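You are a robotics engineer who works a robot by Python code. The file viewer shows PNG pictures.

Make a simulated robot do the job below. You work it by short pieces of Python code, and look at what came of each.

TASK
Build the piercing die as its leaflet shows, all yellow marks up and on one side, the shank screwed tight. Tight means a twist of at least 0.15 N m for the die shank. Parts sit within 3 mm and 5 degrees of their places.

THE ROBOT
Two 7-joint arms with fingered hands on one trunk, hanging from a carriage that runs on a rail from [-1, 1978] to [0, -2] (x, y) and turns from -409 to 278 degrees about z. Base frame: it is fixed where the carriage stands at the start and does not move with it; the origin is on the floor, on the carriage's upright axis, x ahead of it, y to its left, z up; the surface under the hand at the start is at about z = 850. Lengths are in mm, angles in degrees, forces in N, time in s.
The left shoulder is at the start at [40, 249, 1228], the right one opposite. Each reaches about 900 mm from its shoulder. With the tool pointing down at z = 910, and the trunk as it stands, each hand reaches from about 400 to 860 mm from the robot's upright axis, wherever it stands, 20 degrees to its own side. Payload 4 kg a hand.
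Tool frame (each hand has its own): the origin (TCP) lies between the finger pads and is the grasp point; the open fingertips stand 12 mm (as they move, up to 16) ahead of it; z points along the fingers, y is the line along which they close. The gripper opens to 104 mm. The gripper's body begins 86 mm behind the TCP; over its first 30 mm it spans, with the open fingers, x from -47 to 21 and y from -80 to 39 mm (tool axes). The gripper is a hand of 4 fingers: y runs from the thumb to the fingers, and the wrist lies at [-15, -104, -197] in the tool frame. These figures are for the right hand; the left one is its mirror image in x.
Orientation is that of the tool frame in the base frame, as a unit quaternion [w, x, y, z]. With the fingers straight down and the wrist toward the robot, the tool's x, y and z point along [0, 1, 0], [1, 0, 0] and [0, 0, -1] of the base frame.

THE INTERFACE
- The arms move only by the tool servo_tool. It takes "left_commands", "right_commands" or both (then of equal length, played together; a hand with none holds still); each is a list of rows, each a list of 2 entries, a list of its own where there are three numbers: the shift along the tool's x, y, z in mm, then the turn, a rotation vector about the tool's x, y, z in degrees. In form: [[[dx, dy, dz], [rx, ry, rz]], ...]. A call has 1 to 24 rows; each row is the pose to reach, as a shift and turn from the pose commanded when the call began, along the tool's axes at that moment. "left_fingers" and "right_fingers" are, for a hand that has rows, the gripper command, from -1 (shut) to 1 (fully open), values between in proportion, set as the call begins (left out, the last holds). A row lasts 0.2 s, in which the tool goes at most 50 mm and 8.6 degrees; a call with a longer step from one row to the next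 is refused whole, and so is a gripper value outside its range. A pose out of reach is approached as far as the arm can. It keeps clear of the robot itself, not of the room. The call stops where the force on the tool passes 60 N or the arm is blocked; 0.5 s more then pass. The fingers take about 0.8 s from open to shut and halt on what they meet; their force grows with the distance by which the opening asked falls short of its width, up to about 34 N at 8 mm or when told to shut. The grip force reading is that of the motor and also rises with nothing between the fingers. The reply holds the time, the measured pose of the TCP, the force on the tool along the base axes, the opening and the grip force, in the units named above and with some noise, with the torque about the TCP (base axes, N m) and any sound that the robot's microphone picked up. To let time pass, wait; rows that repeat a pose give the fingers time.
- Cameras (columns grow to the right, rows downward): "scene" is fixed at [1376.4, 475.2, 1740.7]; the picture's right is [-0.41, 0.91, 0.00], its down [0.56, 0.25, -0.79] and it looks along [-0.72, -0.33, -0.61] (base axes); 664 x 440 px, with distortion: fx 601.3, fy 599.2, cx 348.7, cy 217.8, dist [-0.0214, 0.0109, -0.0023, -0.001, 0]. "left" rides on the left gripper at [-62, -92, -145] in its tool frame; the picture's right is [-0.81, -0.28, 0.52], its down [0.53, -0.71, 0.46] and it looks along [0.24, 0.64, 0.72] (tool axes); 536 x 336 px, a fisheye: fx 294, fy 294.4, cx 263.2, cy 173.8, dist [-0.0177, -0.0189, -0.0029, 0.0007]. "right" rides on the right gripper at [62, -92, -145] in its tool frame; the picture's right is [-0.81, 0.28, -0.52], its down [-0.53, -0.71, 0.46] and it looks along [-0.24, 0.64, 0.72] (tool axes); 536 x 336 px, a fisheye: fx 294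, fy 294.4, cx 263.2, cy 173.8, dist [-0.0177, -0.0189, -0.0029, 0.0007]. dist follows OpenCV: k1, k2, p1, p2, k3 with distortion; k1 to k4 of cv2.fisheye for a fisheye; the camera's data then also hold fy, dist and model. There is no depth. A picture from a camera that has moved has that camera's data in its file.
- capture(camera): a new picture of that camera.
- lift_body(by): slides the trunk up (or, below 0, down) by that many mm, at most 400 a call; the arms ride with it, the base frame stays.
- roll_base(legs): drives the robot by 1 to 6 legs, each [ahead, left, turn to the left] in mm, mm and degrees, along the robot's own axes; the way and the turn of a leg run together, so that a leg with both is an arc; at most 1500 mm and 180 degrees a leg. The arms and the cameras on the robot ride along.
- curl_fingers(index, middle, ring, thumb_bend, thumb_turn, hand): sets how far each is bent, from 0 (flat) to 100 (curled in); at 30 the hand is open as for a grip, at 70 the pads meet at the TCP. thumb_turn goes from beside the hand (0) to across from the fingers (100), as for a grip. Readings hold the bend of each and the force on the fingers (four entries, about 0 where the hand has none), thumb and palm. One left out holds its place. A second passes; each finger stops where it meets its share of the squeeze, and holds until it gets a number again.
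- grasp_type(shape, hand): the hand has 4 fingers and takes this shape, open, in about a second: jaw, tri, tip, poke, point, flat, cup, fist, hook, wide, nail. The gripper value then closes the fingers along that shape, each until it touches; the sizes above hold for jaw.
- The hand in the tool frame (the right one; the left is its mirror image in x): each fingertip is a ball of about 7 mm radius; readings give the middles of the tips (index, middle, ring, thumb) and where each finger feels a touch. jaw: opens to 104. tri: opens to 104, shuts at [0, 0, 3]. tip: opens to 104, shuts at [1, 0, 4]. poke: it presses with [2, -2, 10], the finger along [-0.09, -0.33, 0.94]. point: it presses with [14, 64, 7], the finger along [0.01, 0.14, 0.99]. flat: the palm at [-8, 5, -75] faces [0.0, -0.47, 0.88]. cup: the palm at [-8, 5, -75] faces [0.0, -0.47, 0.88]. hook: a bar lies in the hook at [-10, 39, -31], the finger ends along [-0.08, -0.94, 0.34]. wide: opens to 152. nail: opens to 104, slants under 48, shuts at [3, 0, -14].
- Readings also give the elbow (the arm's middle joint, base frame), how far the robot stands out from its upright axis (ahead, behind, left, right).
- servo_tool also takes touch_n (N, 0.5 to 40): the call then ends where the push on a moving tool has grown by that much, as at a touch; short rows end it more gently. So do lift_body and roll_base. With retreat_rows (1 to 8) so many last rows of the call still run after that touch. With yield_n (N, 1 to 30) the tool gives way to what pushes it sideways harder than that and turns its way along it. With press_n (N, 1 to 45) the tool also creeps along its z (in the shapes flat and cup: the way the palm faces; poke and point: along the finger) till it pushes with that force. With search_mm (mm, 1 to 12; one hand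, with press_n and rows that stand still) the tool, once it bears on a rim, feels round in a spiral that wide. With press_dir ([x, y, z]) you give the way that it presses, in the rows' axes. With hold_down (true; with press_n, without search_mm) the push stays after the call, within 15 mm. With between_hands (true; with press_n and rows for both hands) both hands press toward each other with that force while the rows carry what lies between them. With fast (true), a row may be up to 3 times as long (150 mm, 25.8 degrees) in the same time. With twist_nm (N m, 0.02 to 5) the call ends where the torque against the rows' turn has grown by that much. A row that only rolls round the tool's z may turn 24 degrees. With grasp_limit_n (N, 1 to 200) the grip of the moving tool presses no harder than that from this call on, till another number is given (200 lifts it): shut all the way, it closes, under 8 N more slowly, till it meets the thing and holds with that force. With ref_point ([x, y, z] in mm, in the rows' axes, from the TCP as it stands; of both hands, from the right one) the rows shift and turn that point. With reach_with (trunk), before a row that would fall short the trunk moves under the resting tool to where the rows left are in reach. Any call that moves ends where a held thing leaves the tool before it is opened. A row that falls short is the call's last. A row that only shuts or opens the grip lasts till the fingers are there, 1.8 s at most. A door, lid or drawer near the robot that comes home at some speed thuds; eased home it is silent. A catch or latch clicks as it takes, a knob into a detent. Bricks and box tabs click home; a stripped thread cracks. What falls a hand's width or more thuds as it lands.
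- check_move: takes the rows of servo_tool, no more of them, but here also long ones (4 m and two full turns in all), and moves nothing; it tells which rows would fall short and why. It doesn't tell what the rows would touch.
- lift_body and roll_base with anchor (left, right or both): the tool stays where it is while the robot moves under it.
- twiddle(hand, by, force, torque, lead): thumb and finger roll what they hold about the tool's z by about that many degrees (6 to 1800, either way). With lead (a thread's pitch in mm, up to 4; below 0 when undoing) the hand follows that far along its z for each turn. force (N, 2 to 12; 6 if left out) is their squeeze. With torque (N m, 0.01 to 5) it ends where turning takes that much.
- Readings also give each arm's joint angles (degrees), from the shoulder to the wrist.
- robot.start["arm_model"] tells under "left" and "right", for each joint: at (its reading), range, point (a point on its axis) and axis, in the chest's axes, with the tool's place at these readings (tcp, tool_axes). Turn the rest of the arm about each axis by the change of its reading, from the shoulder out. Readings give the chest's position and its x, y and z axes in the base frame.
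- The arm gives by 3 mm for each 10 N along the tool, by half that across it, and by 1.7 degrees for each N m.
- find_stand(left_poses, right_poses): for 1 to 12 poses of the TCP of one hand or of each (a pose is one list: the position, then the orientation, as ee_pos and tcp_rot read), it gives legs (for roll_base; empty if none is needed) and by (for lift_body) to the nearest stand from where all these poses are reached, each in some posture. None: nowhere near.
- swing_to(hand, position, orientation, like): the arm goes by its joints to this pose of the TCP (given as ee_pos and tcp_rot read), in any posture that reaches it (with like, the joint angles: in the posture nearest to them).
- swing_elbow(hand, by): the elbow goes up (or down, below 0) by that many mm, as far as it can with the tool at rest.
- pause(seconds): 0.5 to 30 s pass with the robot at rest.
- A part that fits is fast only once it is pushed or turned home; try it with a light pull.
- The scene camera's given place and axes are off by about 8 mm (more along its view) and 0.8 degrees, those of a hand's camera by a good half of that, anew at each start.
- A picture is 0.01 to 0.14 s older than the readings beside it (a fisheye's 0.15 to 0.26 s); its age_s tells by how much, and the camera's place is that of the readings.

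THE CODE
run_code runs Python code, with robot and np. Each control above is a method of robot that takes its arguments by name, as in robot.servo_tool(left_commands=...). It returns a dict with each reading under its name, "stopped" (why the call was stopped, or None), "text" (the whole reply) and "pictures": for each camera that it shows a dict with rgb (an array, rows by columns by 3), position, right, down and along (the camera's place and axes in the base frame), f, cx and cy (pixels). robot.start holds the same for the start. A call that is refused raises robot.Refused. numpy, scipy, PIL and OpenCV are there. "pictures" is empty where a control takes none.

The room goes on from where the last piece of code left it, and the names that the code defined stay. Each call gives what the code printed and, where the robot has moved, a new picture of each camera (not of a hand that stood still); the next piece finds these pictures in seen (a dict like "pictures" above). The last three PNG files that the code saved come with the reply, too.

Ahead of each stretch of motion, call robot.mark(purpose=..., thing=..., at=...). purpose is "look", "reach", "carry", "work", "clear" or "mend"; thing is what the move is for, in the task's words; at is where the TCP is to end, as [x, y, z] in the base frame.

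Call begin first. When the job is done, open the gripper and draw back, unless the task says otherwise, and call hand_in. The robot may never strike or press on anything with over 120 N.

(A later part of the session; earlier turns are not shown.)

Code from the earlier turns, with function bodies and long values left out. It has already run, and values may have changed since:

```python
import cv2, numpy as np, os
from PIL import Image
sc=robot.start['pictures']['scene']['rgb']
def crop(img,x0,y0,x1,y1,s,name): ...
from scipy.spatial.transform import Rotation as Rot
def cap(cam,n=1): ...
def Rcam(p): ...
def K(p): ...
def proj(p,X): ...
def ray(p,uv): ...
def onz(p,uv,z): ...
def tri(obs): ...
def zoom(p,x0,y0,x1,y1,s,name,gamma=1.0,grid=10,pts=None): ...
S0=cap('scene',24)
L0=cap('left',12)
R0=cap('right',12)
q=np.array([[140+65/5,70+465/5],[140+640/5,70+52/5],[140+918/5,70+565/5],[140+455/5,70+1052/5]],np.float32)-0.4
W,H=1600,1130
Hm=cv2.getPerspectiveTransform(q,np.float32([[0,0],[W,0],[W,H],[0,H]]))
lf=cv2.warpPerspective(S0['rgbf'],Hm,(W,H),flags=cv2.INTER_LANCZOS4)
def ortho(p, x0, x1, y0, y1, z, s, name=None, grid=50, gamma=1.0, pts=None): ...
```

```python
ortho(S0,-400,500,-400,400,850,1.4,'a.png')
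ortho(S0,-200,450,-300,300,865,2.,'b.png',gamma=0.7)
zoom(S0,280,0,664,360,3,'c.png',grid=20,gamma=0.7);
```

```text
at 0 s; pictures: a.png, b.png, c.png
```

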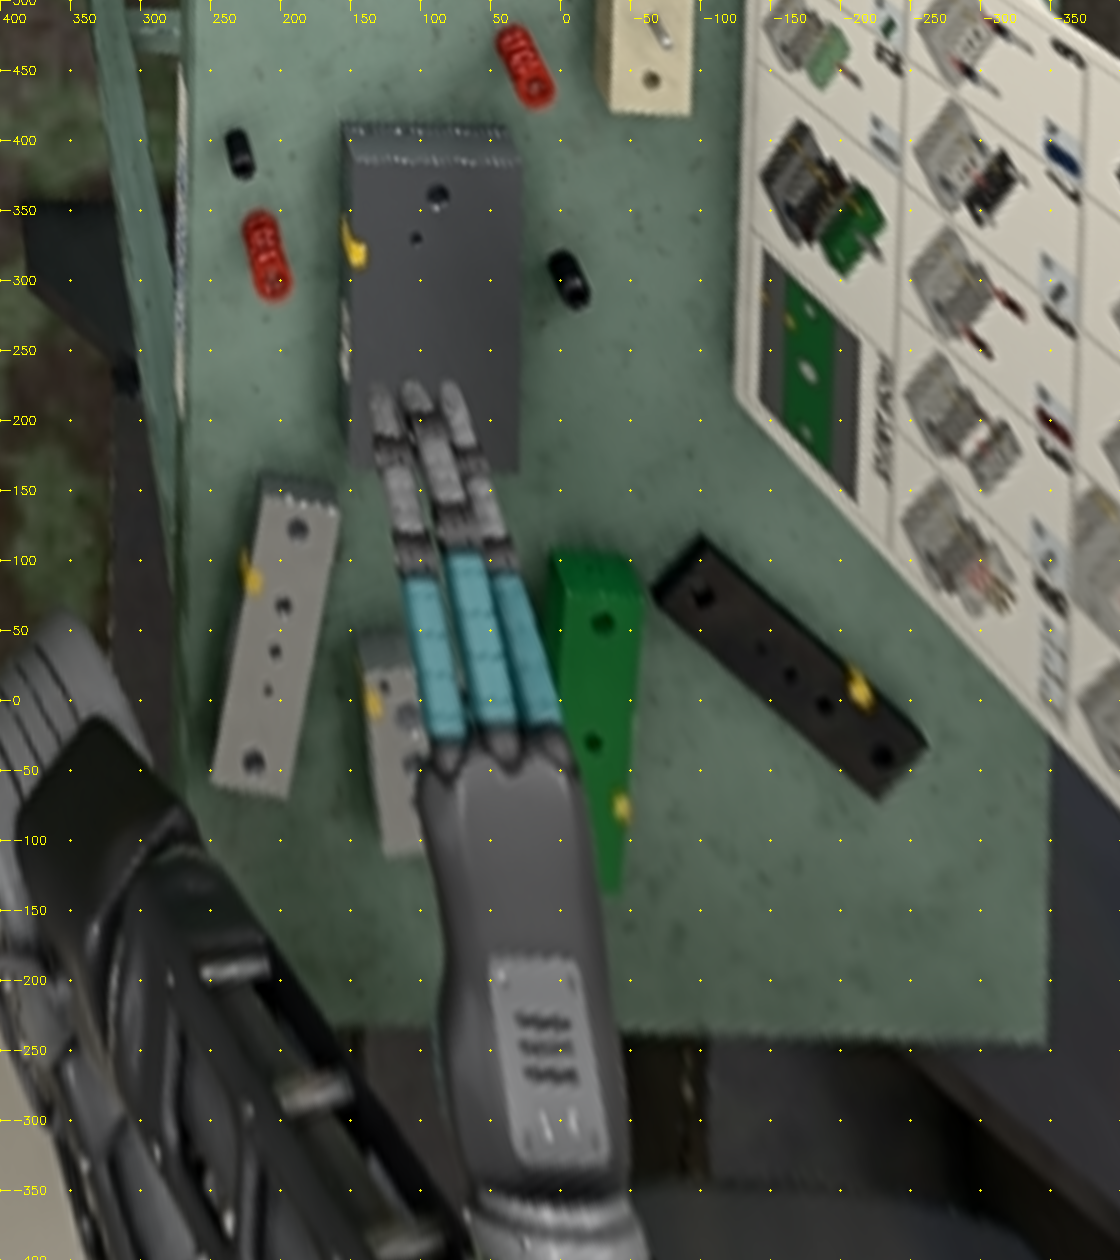

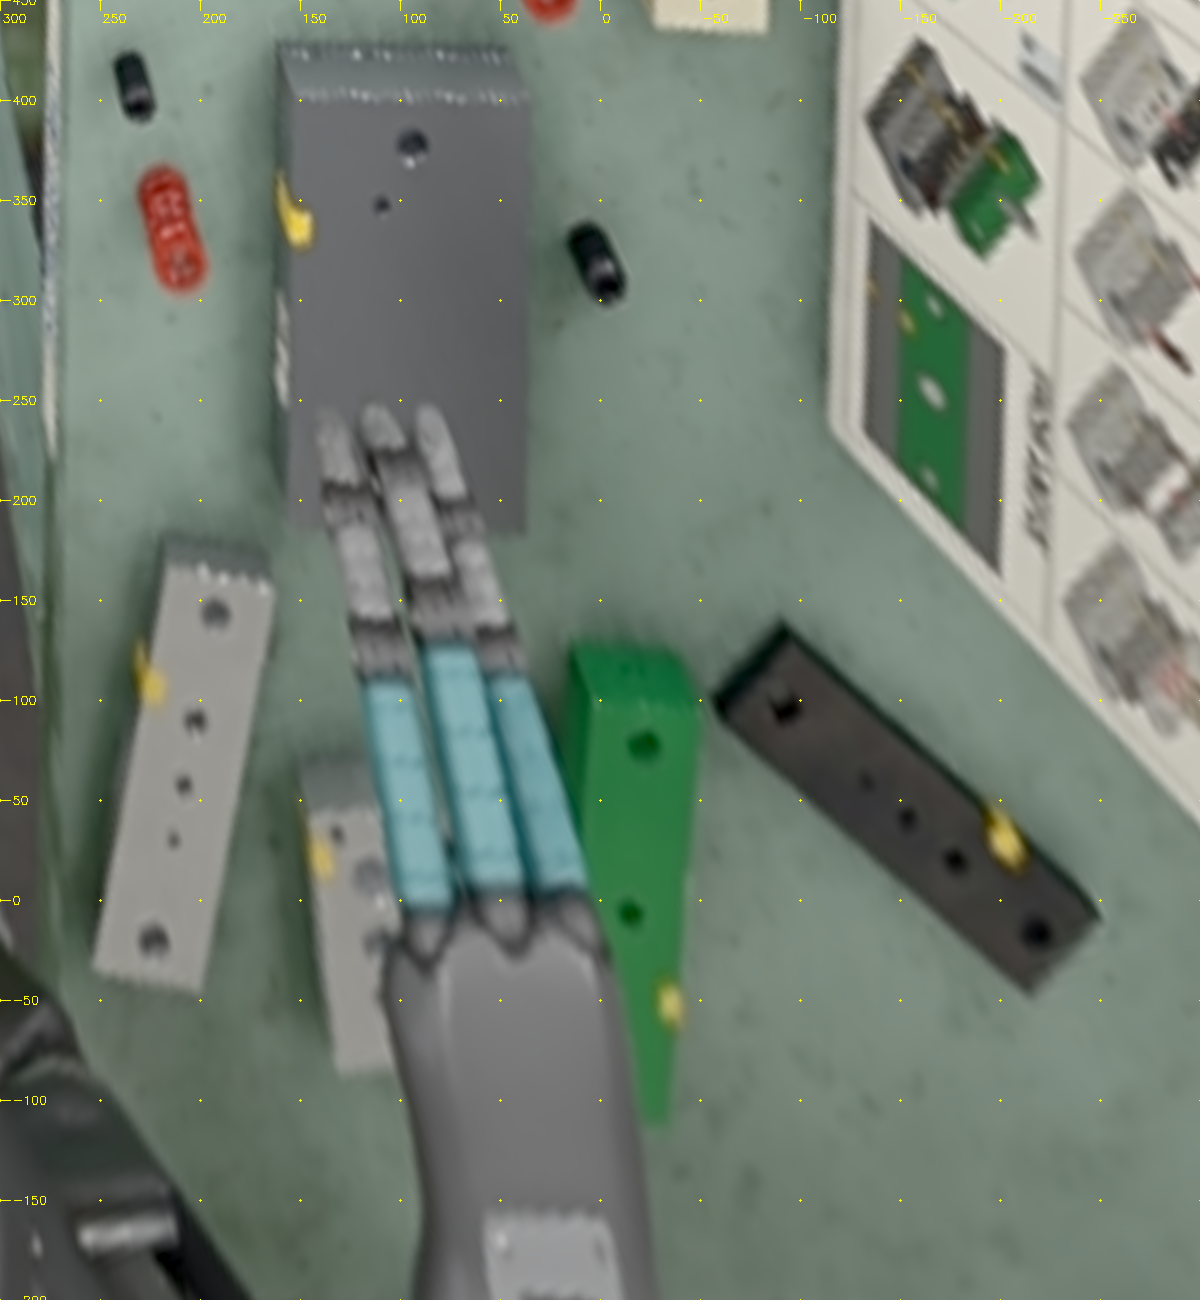

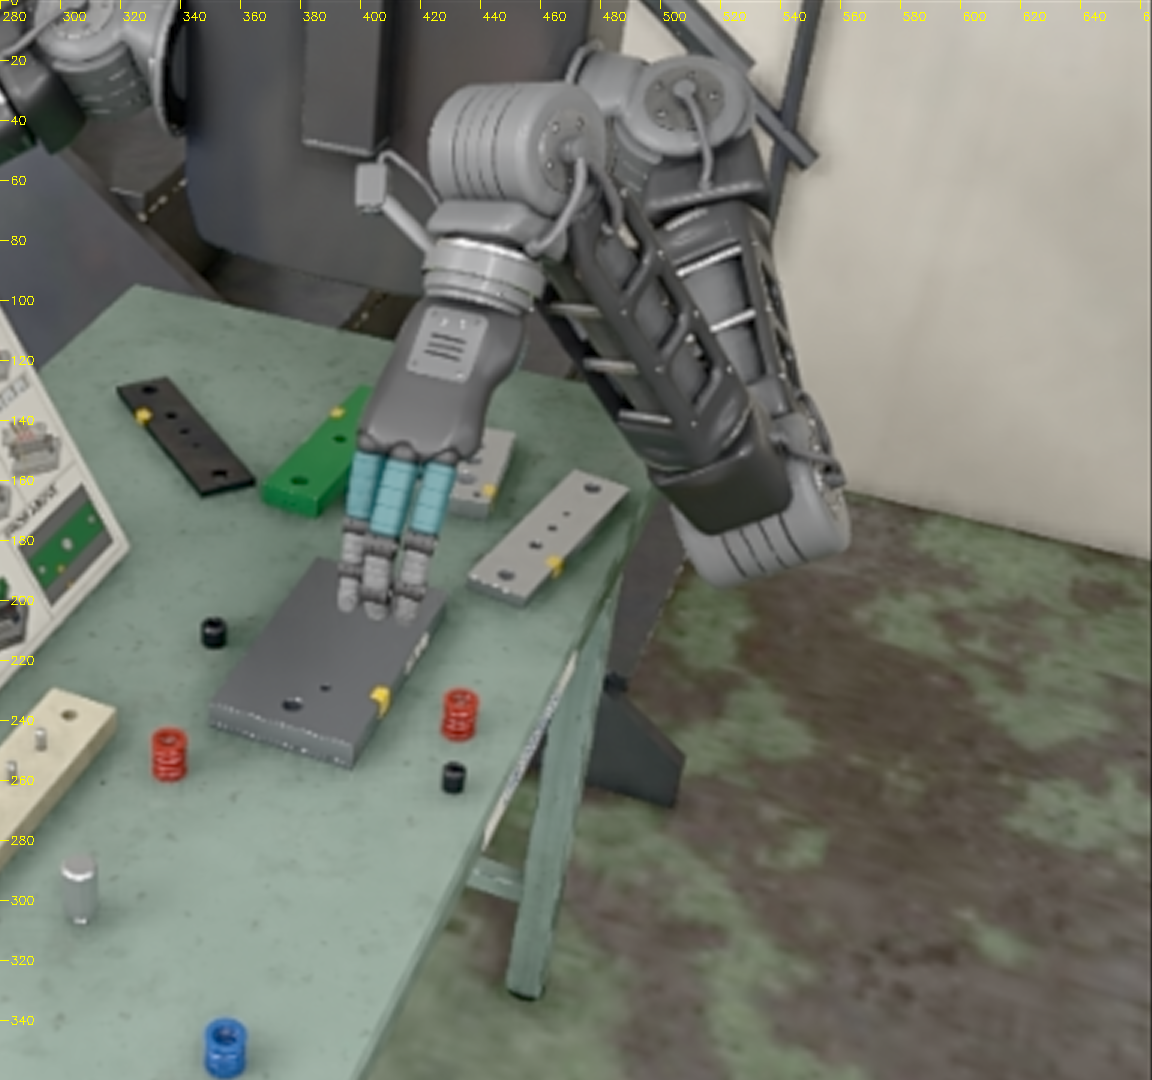

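```python
for uv in [(504,268),(508,252),(484,227),(485,262),(452,331),(560,165),(664,186),(130,440)]:
    print(uv,onz(S0,uv,0))
# leaflet corners
print('TL',tri([(S0,(153,163)),(R0,(253.4,145))]))
print('BL',tri([(S0,(231,280.4)),(L0,(508.5,138.5))]), tri([(S0,(231,280.4)),(R0,(94,179))]))
print('BR',onz(S0,(323.6,183),852))
r=ray(S0,(268,80.4))[0]
for z in (1100,1120,1140): print('TR',onz(S0,(268,80.4),z))
for uv in [(345,80),(380,93),(420,100)]:
    r=ray(S0,uv)[0]; t=(94-S0['position'][0])/r[0]; print('trunk',S0['position']+t*r)
rs=[robot.capture(camera='left') for i in range(20)]
print(rs[0].keys())
print(np.std([r['pictures']['left']['position'] for r in rs],0),np.std([r['pictures']['left']['along'] for r in rs],0)*1000)
if 'left_ee_pos' in rs[0]: print(np.mean([r['left_ee_pos'] for r in rs],0),np.std([r['left_ee_pos'] for r in rs],0),np.std([r['left_tcp_rot'] for r in rs],0)*1000, np.std([r['left_wrist_force'] for r in rs],0))
print(rs[0]['text'])
zoom(S0,180,0,580,280,3,'a.png',grid=20,gamma=0.5)
zoom(R0,0,0,536,336,2.5,'b.png',grid=50)
zoom(L0,0,0,536,336,2.5,'c.png',grid=50);
```

```text
(504, 268) [-625.68  296.28    0.  ]
(508, 252) [-736.96  288.58   -0.  ]
(484, 227) [-867.87  147.07    0.  ]
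(485, 262) [-630.07  212.34    0.  ]
(452, 331) [-190.56  196.43    0.  ]
(560, 165) [-1560.84   385.1      0.  ]
(664, 186) [-1577.87   903.9      0.  ]
(130, 440) [ 684.2 -609.1    0. ]
TL (array([ 636.12, -287.85, 1115.29]), [5.31, 12.03])
BL (array([ 640.34, -132.92,  861.24]), [0.8, 0.87]) (array([ 644.72, -139.05,  859.8 ]), [4.2, 5.2])
BR [ 221.86 -120.7   852.  ]
TR [ 197.45 -279.01 1100.  ]
TR [ 234.25 -255.47 1120.  ]
TR [ 271.05 -231.93 1140.  ]
trunk [  94.   -116.95 1088.53]
trunk [  94.    -21.24 1072.02]
trunk [  94.    83.4 1074.6]
dict_keys(['stopped', 'text', 'taken', 'pictures'])
[0. 0. 0.] [0. 0. 0.]
taken
at 0 s; pictures: a.png, b.png, c.png
```

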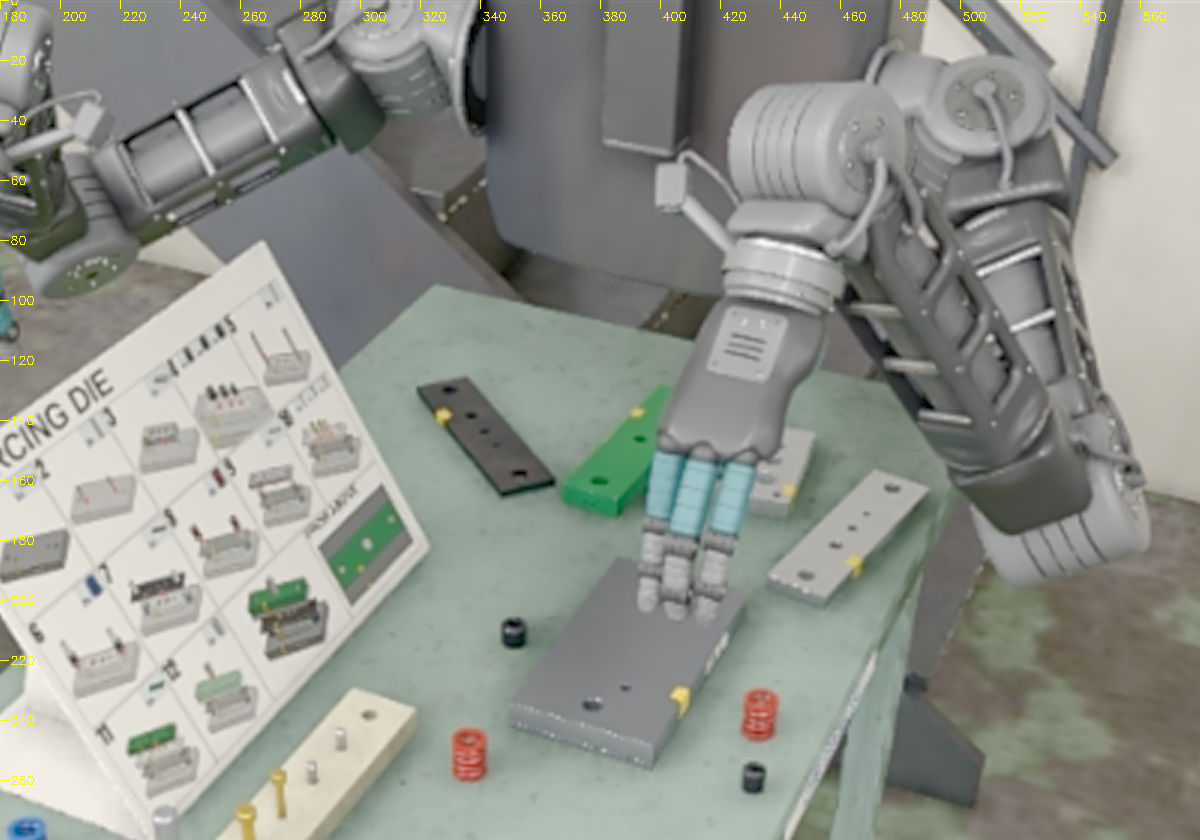

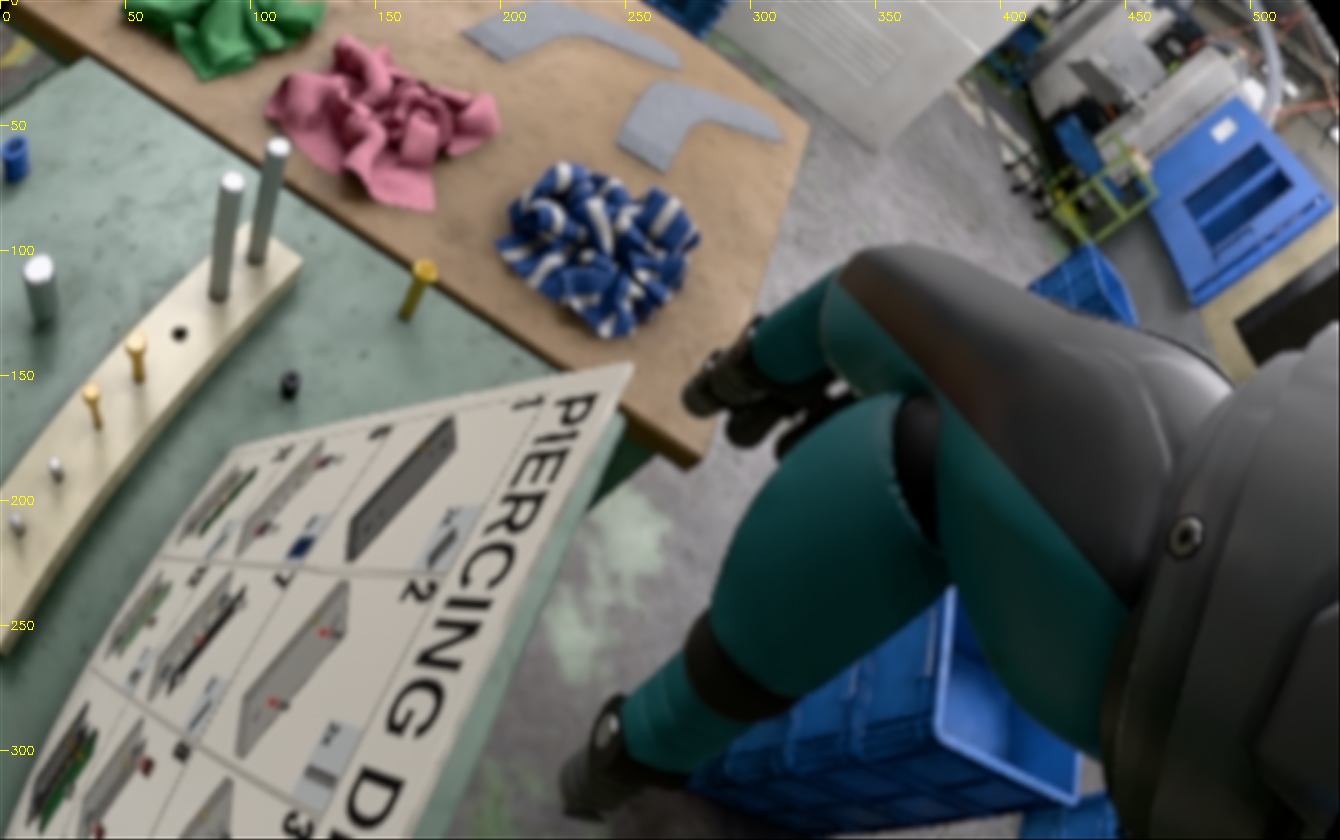

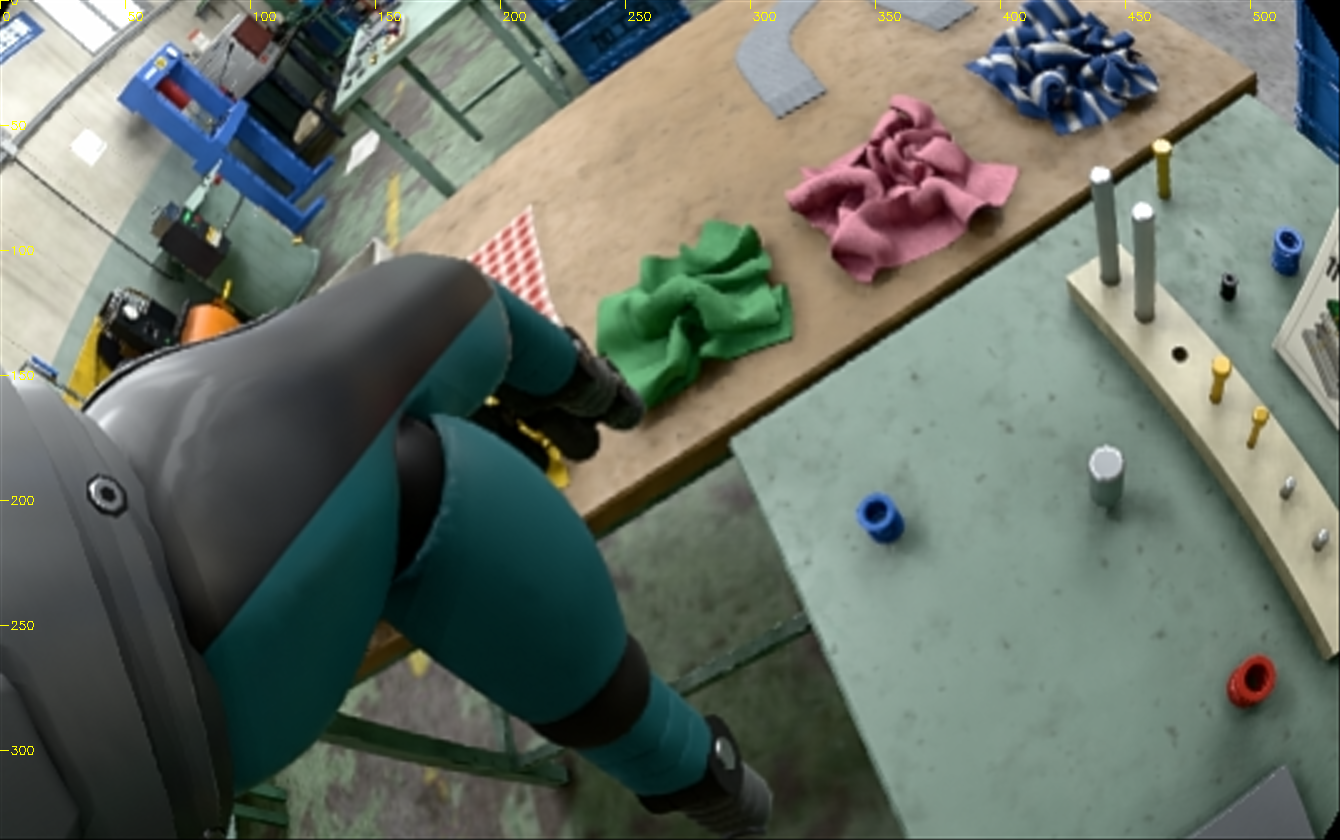

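```python
from scipy.optimize import least_squares
AM=robot.start['arm_model']
def rod(a,t):
    x,y,z=a;Kx=np.array([[0,-z,y],[z,0,-x],[-y,x,0]]);return np.eye(3)+np.sin(t)*Kx+(1-np.cos(t))*Kx@Kx
ARM={h:dict(at=np.array(AM[h]['at']),P=np.array(AM[h]['point']),A=np.array(AM[h]['axis'])/np.linalg.norm(AM[h]['axis'],axis=1)[:,None],rng=np.array(AM[h]['range']),tcp=np.array(AM[h]['tcp']),R=np.array(AM[h]['tool_axes']).T) for h in AM}
def fk(h,q,jac=False):
    m=ARM[h];R=np.eye(3);t=np.zeros(3);P=[];A=[]
    for i in range(7):
        P.append(R@m['P'][i]+t);A.append(R@m['A'][i])
        Ri=rod(m['A'][i],np.radians(q[i]-m['at'][i]));ti=m['P'][i]-Ri@m['P'][i]
        t=R@ti+t;R=R@Ri
    p=R@m['tcp']+t;P=np.array(P);A=np.array(A)
    if jac: return p,R@m['R'],P,np.vstack([np.cross(A,p-P).T,A.T*200])
    return p,R@m['R'],P
def Rz(d): return rod((0,0,1),np.radians(d))
def Rdown(psi):
    # psi: heading of tool y in base frame
    c,s=np.cos(np.radians(psi)),np.sin(np.radians(psi))
    y=np.array([c,s,0]);z=np.array([0,0,-1.]);return np.c_[np.cross(y,z),y,z]
def ik(h,p,R,stand,q0=None,it=60):
    y0,hd,cz=stand;B=Rz(hd);pc=B.T@(np.array(p,float)-[0,y0,cz]);Rc=B.T@R
    m=ARM[h];q=(m['at'] if q0 is None else np.array(q0,float)).copy();mid=m['rng'].mean(1);hw=(m['rng'][:,1]-m['rng'][:,0])/2
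    for i in range(it):
        pp,RR,P,J=fk(h,q,True)
        e=np.r_[pc-pp,Rot.from_matrix(Rc@RR.T).as_rotvec()*200]
        n=np.linalg.norm(e); 
        Jp=J.T@np.linalg.inv(J@J.T+100*np.eye(6))
        g=-((q-mid)/hw)**5*0.15*(i<it-10)
        dq=Jp@(e*min(1,100/max(n,1e-9)))+(np.eye(7)-Jp@J)@g
        q=np.clip(q+np.degrees(dq),m['rng'][:,0],m['rng'][:,1])
    pp,RR,P=fk(h,q)
    err=np.linalg.norm(np.r_[pc-pp,Rot.from_matrix(Rc@RR.T).as_rotvec()*200])
    marg=np.min(np.minimum(q-m['rng'][:,0],m['rng'][:,1]-q))
    return q,err,marg,(P@B.T+[0,y0,cz])
T={'die':((297,97,880),-90),'dieHi':((297,97,1040),-90),'dieL':((217,97,1000),-90),'dowel':((548,-65,885),-90),'block':((-10,115,865),-83),'btnL':((315,0,865),-90),'btnM':((398,231,865),-90),'btnS':((698,-140,865),-90),'pil':((760,-67,960),-90),'pilHi':((760,-67,1020),-90),'blue1':((707,184,870),-90),'blue2':((683,-205,870),-90),'strip':((45,-150,860),-42),'strip2':((45,-150,860),-222),'pplate':((55,208,860),-100),'punchL':((803,-172,900),-90),'green':((0,-10,865),-96),'shank':((628,43,890),-90)}
for st in [(450,-70,1330),(400,-70,1380),(300,-70,1380),(200,-60,1330),(100,-60,1330),(550,-75,1280)]:
    print(st)
    print('  ',' '.join('%s:%s'%(k,('%d'%r[2] if r[1]<2 else 'X%d'%r[1])) for k,(p,psi) in T.items() for r in [ik('left',p,Rdown(psi),st)]))
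```

```text
(450, -70, 1330)
   die:24 dieHi:9 dieL:10 dowel:54 block:28 btnL:44 btnM:16 btnS:X525 pil:X507 pilHi:X52 blue1:59 blue2:X1187 strip:X98 strip2:X122 pplate:19 punchL:X1530 green:25 shank:60
(400, -70, 1380)
   die:24 dieHi:4 dieL:7 dowel:58 block:32 btnL:42 btnM:19 btnS:X1045 pil:X58 pilHi:X11 blue1:59 blue2:X1124 strip:X9 strip2:X111 pplate:22 punchL:X517 green:28 shank:66
(300, -70, 1380)
   die:14 dieHi:X101 dieL:X60 dowel:56 block:31 btnL:27 btnM:8 btnS:X2 pil:41 pilHi:49 blue1:45 blue2:X1006 strip:13 strip2:4 pplate:17 punchL:X1003 green:35 shank:53
(200, -60, 1330)
   die:1 dieHi:X277 dieL:X393 dowel:43 block:19 btnL:13 btnM:10 btnS:48 pil:47 pilHi:43 blue1:46 blue2:35 strip:14 strip2:19 pplate:7 punchL:X1071 green:24 shank:47
(100, -60, 1330)
   die:X10 dieHi:X190 dieL:X146 dowel:33 block:18 btnL:5 btnM:9 btnS:58 pil:47 pilHi:43 blue1:37 blue2:58 strip:20 strip2:33 pplate:11 punchL:12 green:16 shank:39
(550, -75, 1280)
   die:32 dieHi:21 dieL:22 dowel:41 block:26 btnL:51 btnM:18 btnS:X1183 pil:X430 pilHi:X1533 blue1:56 blue2:X725 strip:X179 strip2:X1071 pplate:22 punchL:X556 green:23 shank:56
at 0 s; pictures: none, as the robot has not moved
```

```python
def quat(R):
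    x,y,z,w=Rot.from_matrix(R).as_quat(); return [float(w),float(x),float(y),float(z)]
def qmat(q): return Rot.from_quat([q[1],q[2],q[3],q[0]]).as_matrix()
def pose(p,psi): return [float(a) for a in p]+quat(Rdown(psi))
r=robot.find_stand(left_poses=[pose((297,97,880),-90),pose((297,97,1040),-90),pose((548,-65,885),-90),pose((398,231,865),-90)],right_poses=[pose((-10,115,865),-83),pose((297,97,900),-90)])
print(r)
r=robot.find_stand(left_poses=[pose((297,97,880),-90),pose((760,-67,960),-70),pose((297,97,1040),-90)])
print(r)
def reach(h,p,psi,st):
    y0,hd,cz=st
    # track from the natural yaw to the wanted one
    best=None
    q=None
    nat=hd
    n=max(1,int(abs(psi-nat)/30))
    for a in np.linspace(nat,psi,n+1):
        q,err,m,P=ik(h,p,Rdown(a),st,q,it=30)
    return q,err,m,P
TR_={'block':((-10,115,865),-83),'die':((297,97,885),-90),'dieHi':((297,97,1000),-90),'die+90':((297,97,1000),90),'strip':((45,-150,860),-42),'strip2':((45,-150,860),138),'pplate':((55,208,860),-100),'green':((0,-10,865),-96),'green2':((0,-10,865),84)}
for st in [(450,-70,1330),(450,-50,1380),(400,-50,1380),(450,-30,1380),(350,-30,1380),(350,0,1430)]:
    print(st)
    print('  R',' '.join('%s:%s'%(k,('%d'%r[2] if r[1]<2 else 'X')) for k,(p,psi) in TR_.items() for r in [reach('right',p,psi,st)]))
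    print('  L',' '.join('%s:%s'%(k,('%d'%r[2] if r[1]<2 else 'X')) for k,(p,psi) in T.items() for r in [reach('left',p,psi,st)]))
```

```text
{'stopped': None, 'text': 'legs: [[-0.1, 225.3, 0.0], [0.0, 0.0, -30.0]]\nby: 100.0', 'legs': [[-0.1, 225.3, 0.0], [0.0, 0.0, -30.0]], 'by': 100.0, 'pictures': {}}
{'stopped': None, 'text': 'legs: [[0.0, 0.0, -90.0]]\nby: 200.0', 'legs': [[0.0, 0.0, -90.0]], 'by': 200.0, 'pictures': {}}
(450, -70, 1330)
  R block:13 die:11 dieHi:4 die+90:10 strip:56 strip2:X pplate:21 green:27 green2:26
  L die:24 dieHi:9 dieL:10 dowel:56 block:29 btnL:44 btnM:16 btnS:X pil:X pilHi:X blue1:62 blue2:X strip:X strip2:X pplate:19 punchL:X green:26 shank:62
(450, -50, 1380)
  R block:14 die:18 dieHi:2 die+90:30 strip:46 strip2:1 pplate:24 green:24 green2:39
  L die:46 dieHi:28 dieL:29 dowel:X block:19 btnL:36 btnM:35 btnS:X pil:X pilHi:X blue1:33 blue2:X strip:X strip2:X pplate:34 punchL:X green:6 shank:22
(400, -50, 1380)
  R block:13 die:16 dieHi:0 die+90:34 strip:38 strip2:11 pplate:22 green:20 green2:44
  L die:37 dieHi:19 dieL:20 dowel:26 block:25 btnL:44 btnM:30 btnS:X pil:X pilHi:X blue1:46 blue2:X strip:X strip2:X pplate:28 punchL:X green:14 shank:45
(450, -30, 1380)
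  R block:2 die:18 dieHi:4 die+90:35 strip:30 strip2:10 pplate:19 green:15 green2:32
  L die:30 dieHi:34 dieL:28 dowel:X block:10 btnL:9 btnM:51 btnS:X pil:X pilHi:X blue1:X blue2:X strip:X strip2:X pplate:32 punchL:X green:X shank:X
(350, -30, 1380)
  R block:13 die:15 dieHi:6 die+90:38 strip:21 strip2:23 pplate:18 green:10 green2:X
  L die:44 dieHi:26 dieL:24 dowel:X block:26 btnL:31 btnM:38 btnS:X pil:X pilHi:X blue1:X blue2:X strip:X strip2:X pplate:27 punchL:X green:9 shank:X
(350, 0, 1430)
  R block:3 die:19 dieHi:9 die+90:20 strip:6 strip2:9 pplate:14 green:X green2:4
  L die:16 dieHi:20 dieL:20 dowel:X block:23 btnL:X btnM:33 btnS:X pil:X pilHi:X blue1:X blue2:X strip:X strip2:X pplate:38 punchL:X green:X shank:X
at 0 s; pictures: scene
```

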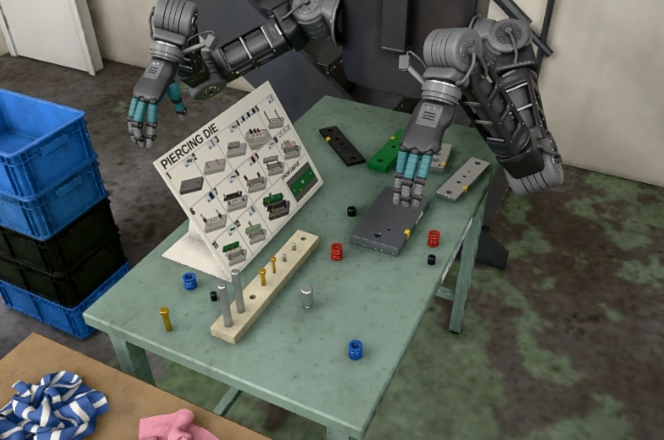

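```python
ST={'last':robot.start}
LOG=[]
def upd(r):
    ST['last']=r; LOG.append({k:v for k,v in r.items() if k!='pictures'}); return r
def show(r,h='left'):
    R=qmat(r[h+'_tcp_rot'])
    print('t=%.1f'%r['time'],'stop:',r['stopped'],'|',h,np.array(r[h+'_ee_pos']),'psi %.1f'%np.degrees(np.arctan2(R[1,1],R[0,1])),'zax',np.round(R[:2,2]*57.3,2),'F',r[h+'_wrist_force'],'T',r[h+'_torque'],'w',r[h+'_gripper_width'],'g',r[h+'_grasp_force'])
robot.mark(purpose='reach',thing='first dowel',at=[505,-65,885])
r=upd(robot.lift_body(by=150)); print(r['stopped'],r['chest position'])
r=upd(robot.roll_base(legs=[[0,417,0],[0,0,-65]])); print(r['text'])
for k,p in r['pictures'].items(): print(k,p['position'],p['along'])
```

```text
None [0.0, 0.5, 1377.6]
time: 7.9
left_ee_pos: [437.4, -8.9, 1329.7]
left_tcp_rot: [0.0, 0.976, 0.217, 0.0]
left_wrist_force: [-0.1, 0.0, 0.0]
left_torque: [-0.02, 0.03, 0.05]
left_gripper_width: 104.0
left_grasp_force: 0.1
left_shape: jaw
left_bend: [30.0, 30.0, 30.0, 30.0, 97.0]
left_finger forces: [0.0, 0.0, 0.0, 0.0, 0.0, 0.0]
left_fingertips: [[-5.9, 58.9, 3.0], [11.6, 59.3, 3.6], [28.4, 59.8, -0.3], [-0.3, -59.1, 2.3]]
left_joint angles: [58.5, 26.8, -22.2, 107.8, 35.6, -115.2, 30.5]
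left_elbow: [475.8, 298.1, 1249.4]
right_ee_pos: [-51.9, -230.7, 1293.1]
right_tcp_rot: [0.0, 0.976, 0.217, 0.0]
right_wrist_force: [0.0, 0.6, -1.2]
right_torque: [-0.01, 0.03, -0.03]
right_gripper_width: 103.7
right_grasp_force: 0.1
right_shape: jaw
right_bend: [30.0, 30.0, 30.0, 30.0, 97.0]
right_finger forces: [0.0, 0.1, 0.1, 0.1, 0.1, 0.0]
right_fingertips: [[6.1, 58.1, 3.3], [-11.2, 60.1, 4.2], [-27.6, 59.0, 0.1], [-0.2, -58.9, 1.7]]
right_joint angles: [49.8, 44.9, -17.6, 109.6, 48.1, -103.6, 26.8]
right_elbow: [-323.6, -3.5, 1246.5]
trunk travel left (down, up): [-500.0, 263.0]
robot x, y, heading: [0.6, 412.6, -65.2]
stands out: [644.0, 94.0, 461.0, 552.0]
chest position: [-0.3, 413.2, 1379.0]
chest axes: [[0.4226, -0.9063, 0.0], [0.9063, 0.4226, 0.0001], [-0.0001, 0.0, 1.0]]
at 8 s; pictures: scene, right, left
```

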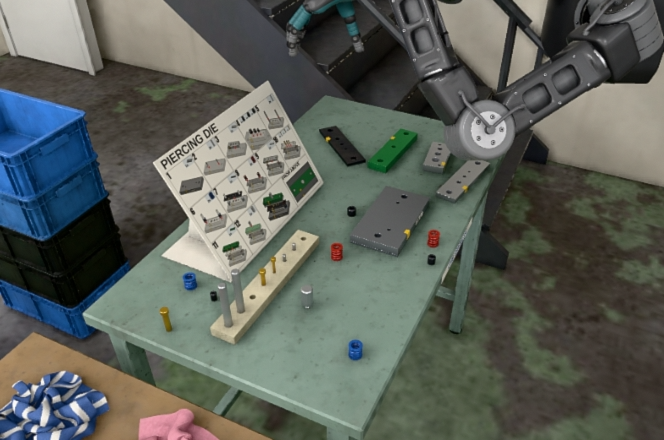

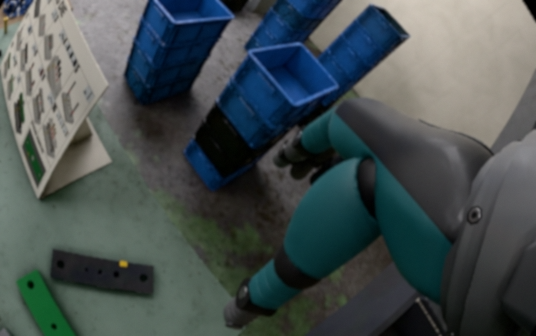

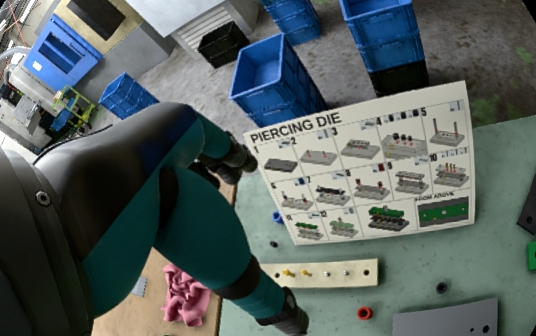

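```python
S1=cap('scene',16); L1=cap('left',10); R1=cap('right',10)
for h,p,rr in (('left',L0,robot.start),('left',L1,r),('right',R0,robot.start),('right',R1,r)):
    R=qmat(rr[h+'_tcp_rot']); print(h,R.T@(p['position']-rr[h+'_ee_pos']),np.round(Rcam(p)@R,4).ravel())
print(seen['left']['position'],L1['position'])
# leaflet plane from corners
BL=np.array([640,-135,855.]);BR=np.array([220,-130,855.]);TLc=np.array([636,-278,1115.])
u=np.linspace(-.02,1.02,1600);v=np.linspace(1.02,-.02,1130)
U,V=np.meshgrid(u,v); X=BL+U[...,None]*(BR-BL)+V[...,None]*(TLc-BL)
uv=proj(L1,X).astype(np.float32)
Image.fromarray(np.clip(cv2.remap(L1['rgbf'],uv[...,0],uv[...,1],cv2.INTER_LANCZOS4),0,255).astype(np.uint8)).save('a.png')
ortho(S1,-150,450,-280,280,870,2.2,'b.png',gamma=0.7)
ortho(L1,-50,850,-280,280,870,1.6,'c.png',gamma=0.8);
```

```text
left [ -62.58  -91.38 -146.14] [-0.81 -0.28  0.52  0.53 -0.71  0.45  0.24  0.64  0.73]
left [ -61.26  -91.36 -142.8 ] [-0.81 -0.28  0.52  0.53 -0.71  0.45  0.24  0.64  0.72]
right [  61.93  -90.21 -143.7 ] [-0.81  0.27 -0.52 -0.53 -0.71  0.46 -0.24  0.64  0.72]
right [  62.84  -91.61 -143.3 ] [-0.81  0.28 -0.52 -0.53 -0.71  0.46 -0.24  0.64  0.72]
[ 343.2   47.9 1472.5] [ 343.2   47.9 1472.5]
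at 8 s; pictures: a.png, b.png, c.png
```

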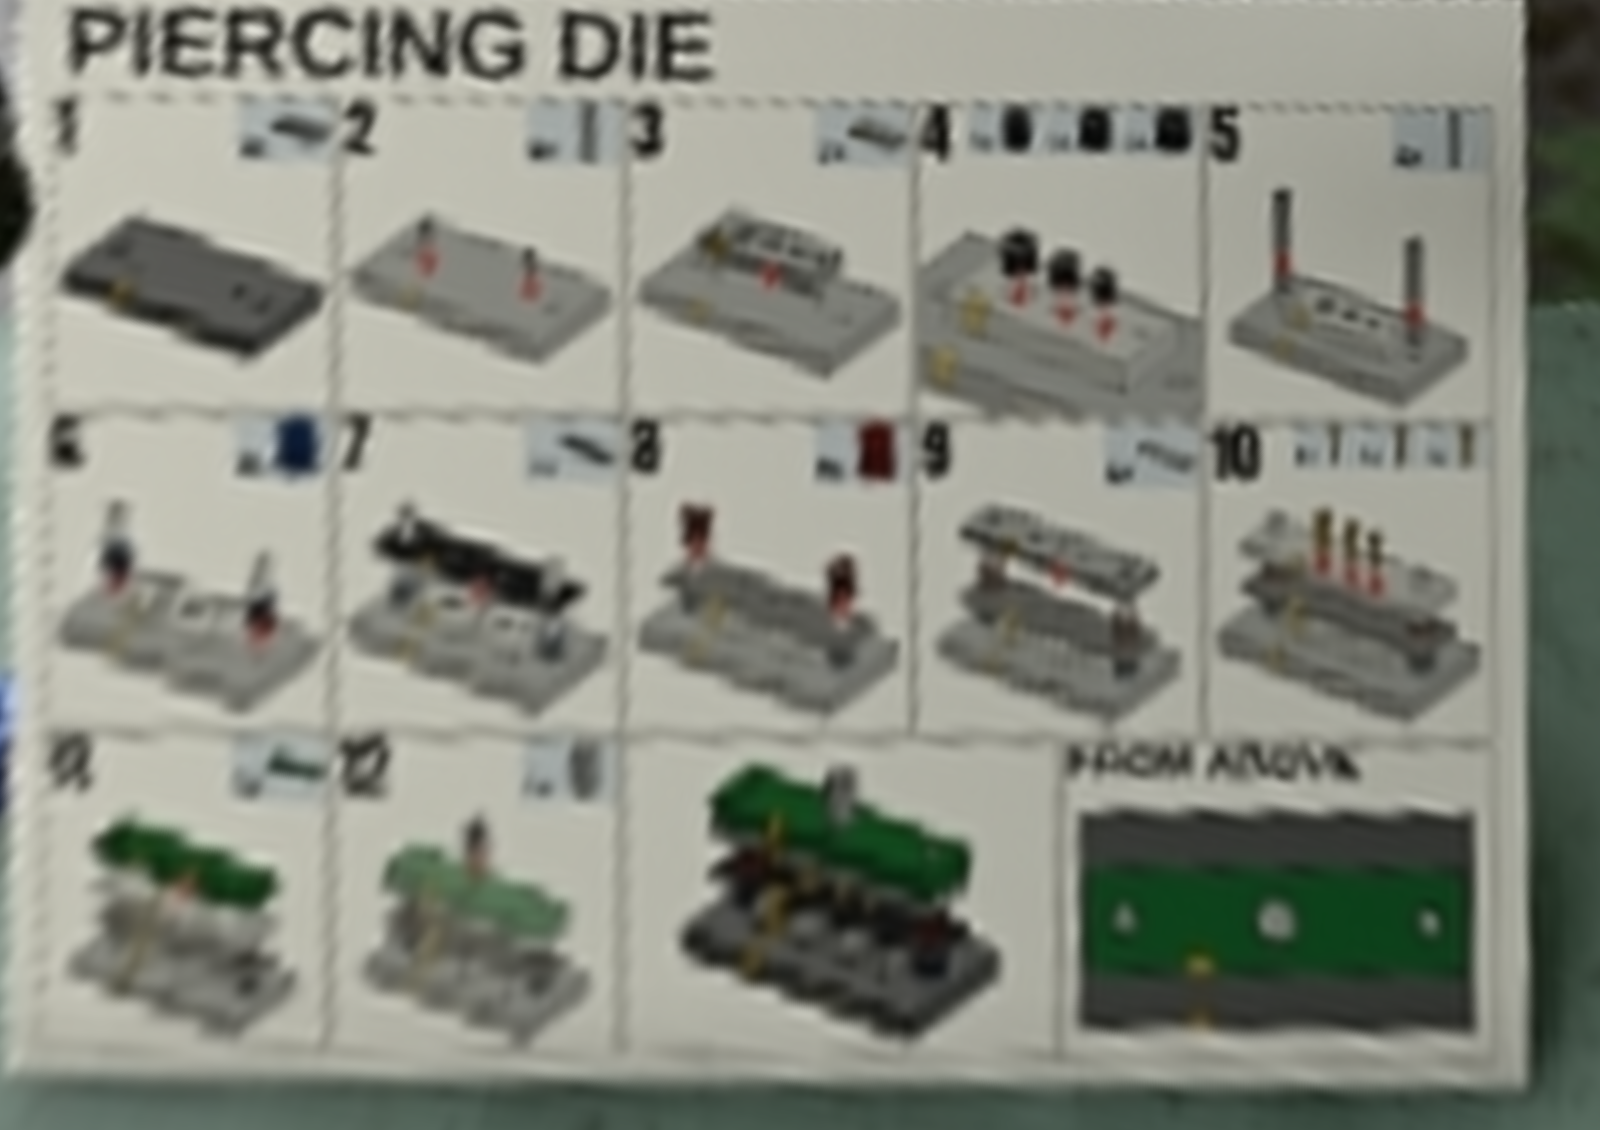

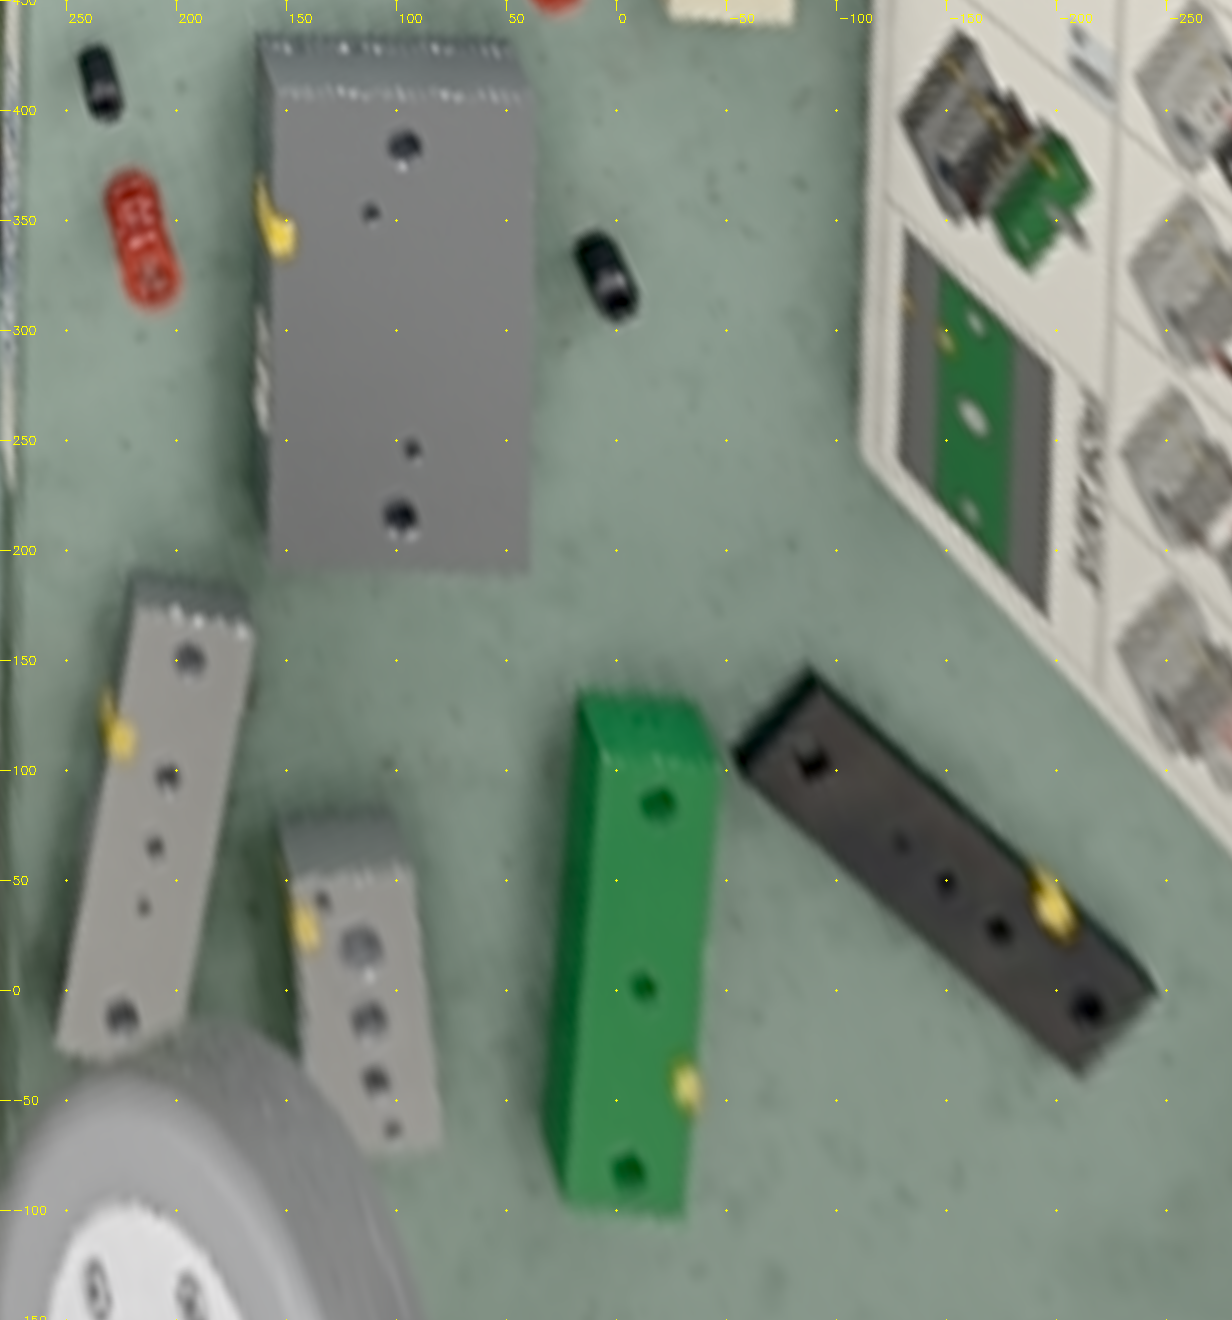

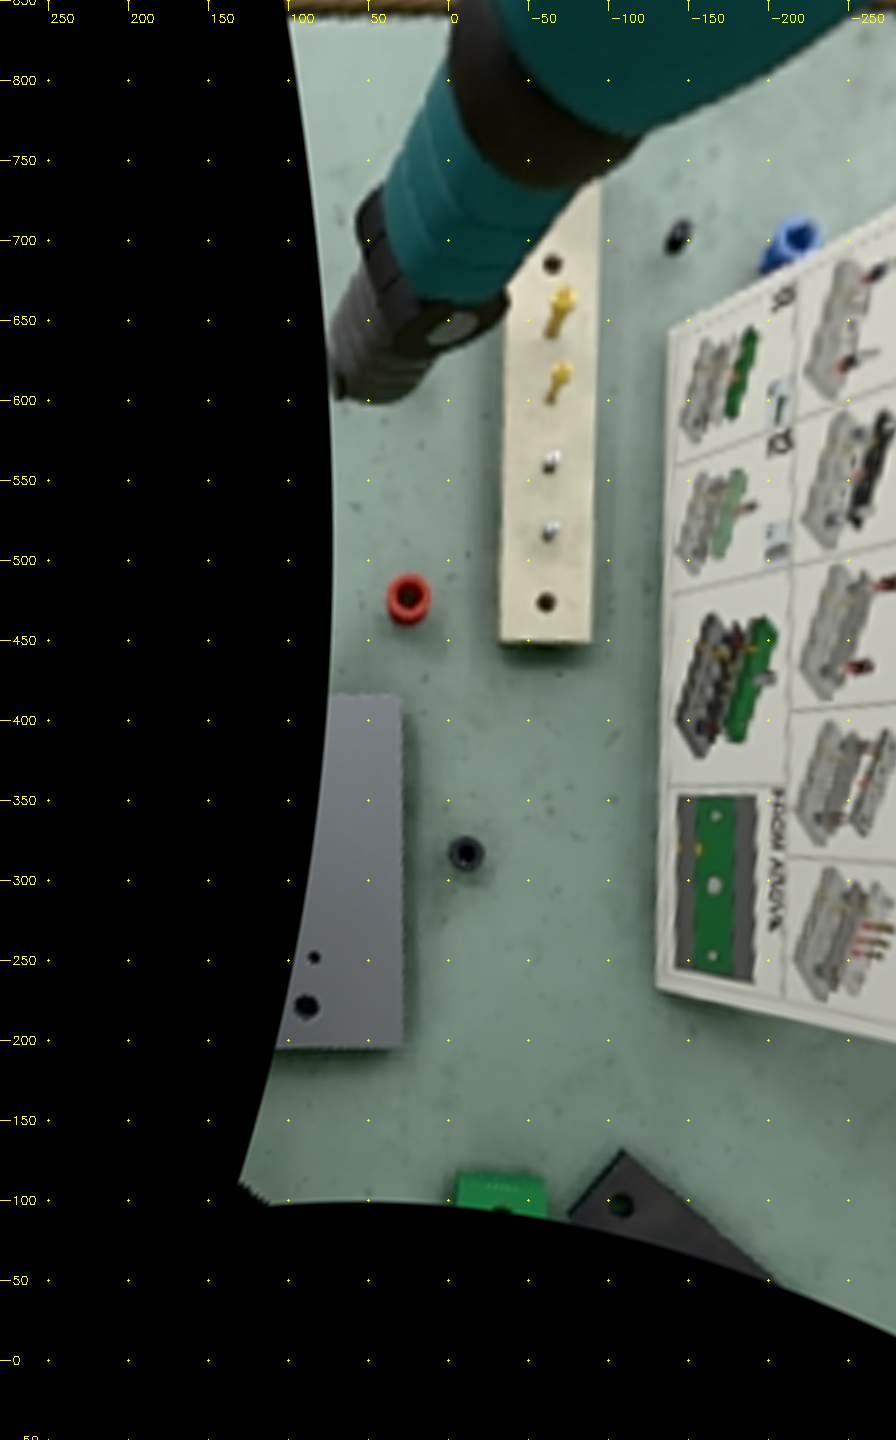

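```python
from scipy.ndimage import gaussian_filter1d
CMD={}
def psi_of(R): return float(np.degrees(np.arctan2(R[1,1],R[0,1])))
def sync(h,r=None):
    r=r or ST['last']; R=qmat(r[h+'_tcp_rot'])
    CMD[h]=dict(p=np.array(r[h+'_ee_pos'],float),R=R,n=1)
sync('left');sync('right')
def gv(w): return float(np.clip(w/52.-1,-1,1))
def plan(h,wps,v=45,w=8.0,blend=25,n=None,ease=2.0):
    """wps: list of (pos, R or psi or None). psi is taken as given (unwrapped from the present one if 'near')."""
    p0,R0=CMD[h]['p'],CMD[h]['R']
    P=[p0];RV=[np.zeros(3)];Rl=R0
    for p,o in wps:
        P.append(np.array(p,float))
        R=Rl if o is None else (Rdown(o) if np.isscalar(o) else o)
        rv=np.degrees(Rot.from_matrix(R0.T@R).as_rotvec())
        a=np.linalg.norm(rv)
        if a>1e-6:
            alt=rv-360*rv/a
            if np.linalg.norm(alt-RV[-1])<np.linalg.norm(rv-RV[-1]): rv=alt
        RV.append(rv);Rl=R
    Q=np.c_[np.array(P),np.array(RV)*v/w]
    # round the corners
    pts=[Q[0]]
    for i in range(1,len(Q)-1):
        a,b,c=Q[i-1],Q[i],Q[i+1];la=np.linalg.norm(a-b)+1e-9;lc=np.linalg.norm(c-b)+1e-9
        A=b+(a-b)*min(.5,blend/la);C=b+(c-b)*min(.5,blend/lc)
        for t in np.linspace(0,1,12): pts.append((1-t)**2*A+2*t*(1-t)*b+t*t*C)
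    pts.append(Q[-1]);pts=np.array(pts);d=np.diff(pts,axis=0)
    s=np.r_[0,np.cumsum(np.maximum(np.linalg.norm(d[:,:3],axis=1),np.linalg.norm(d[:,3:],axis=1))+1e-9)]
    def prof(N):
        k=np.arange(N)+.5; vv=np.minimum(1,np.minimum(k,N-k)/ease); return vv
    if n is None:
        n=1
        while prof(n).sum()*v<s[-1]: n+=1
    vv=prof(n);ss=np.cumsum(vv)/vv.sum()*s[-1]
    q=np.stack([np.interp(ss,s,pts[:,j]) for j in range(6)],1)
    rows=[[ [float(x) for x in R0.T@(a[:3]-p0)], [float(x) for x in a[3:]*w/v]] for a in q]
    return rows,P[-1],Rl
def fuse(h,r,p,R):
    c=CMD[h]
    if r['stopped']: sync(h,r); return
    m=np.array(r[h+'_ee_pos'])
    c['R']=R
    if np.linalg.norm(m-p)>4: c['p']=m;c['n']=1;print('  resync',h,m-p); return
    c['n']=min(c['n']+1,5); c['p']=p+(m-p)/c['n']
def go(h,wps,width=None,v=45,w=8.0,blend=25,ease=2.0,hold=0,check=True,nofuse=False,**kw):
    rows,p,R=plan(h,wps,v,w,blend,ease=ease)
    rows+= [rows[-1]]*hold
    assert len(rows)<=24,len(rows)
    a={h+'_commands':rows}
    if check:
        t=robot.check_move(**a)['text']
        if 'short' in t and 'no row' not in t.lower(): print('CHECK:',t); return None
    if width is not None: a[h+'_fingers']=gv(width)
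    r=upd(robot.servo_tool(**a,**kw))
    if nofuse and not r['stopped']: CMD[h]['p']=p;CMD[h]['R']=R
    else: fuse(h,r,p,R)
    show(r,h); return r
rows,p,R=plan('left',[((505,-55,990),-90),((512,-62,935),-90)])
print(len(rows),robot.check_move(left_commands=rows))
r=upd(robot.grasp_type(shape='tri',hand='left')); print(r['left_fingertips'],r['left_bend'],r['left_gripper_width'],r['left_ee_pos'])
```

```text
12 {'stopped': None, 'text': 'every row is in reach\nleft fingertips at the last pose, as now bent (base frame): [[506.0, -120.0, 931.0], [523.0, -121.0, 930.0], [540.0, -122.0, 934.0], [512.0, -3.0, 932.0]]', 'every row is in reach': '', 'left fingertips at the last pose, as now bent (base frame)': [[506.0, -120.0, 931.0], [523.0, -121.0, 930.0], [540.0, -122.0, 934.0], [512.0, -3.0, 932.0]], 'pictures': {}}
[[-9.3, 57.6, 4.2], [9.3, 58.6, 4.1], [25.1, -7.1, -51.7], [-0.3, -59.1, 2.3]] [31.0, 30.0, 93.0, 30.0, 97.0] 101.9 [437.3, -9.1, 1329.6]
at 9 s; pictures: scene
```

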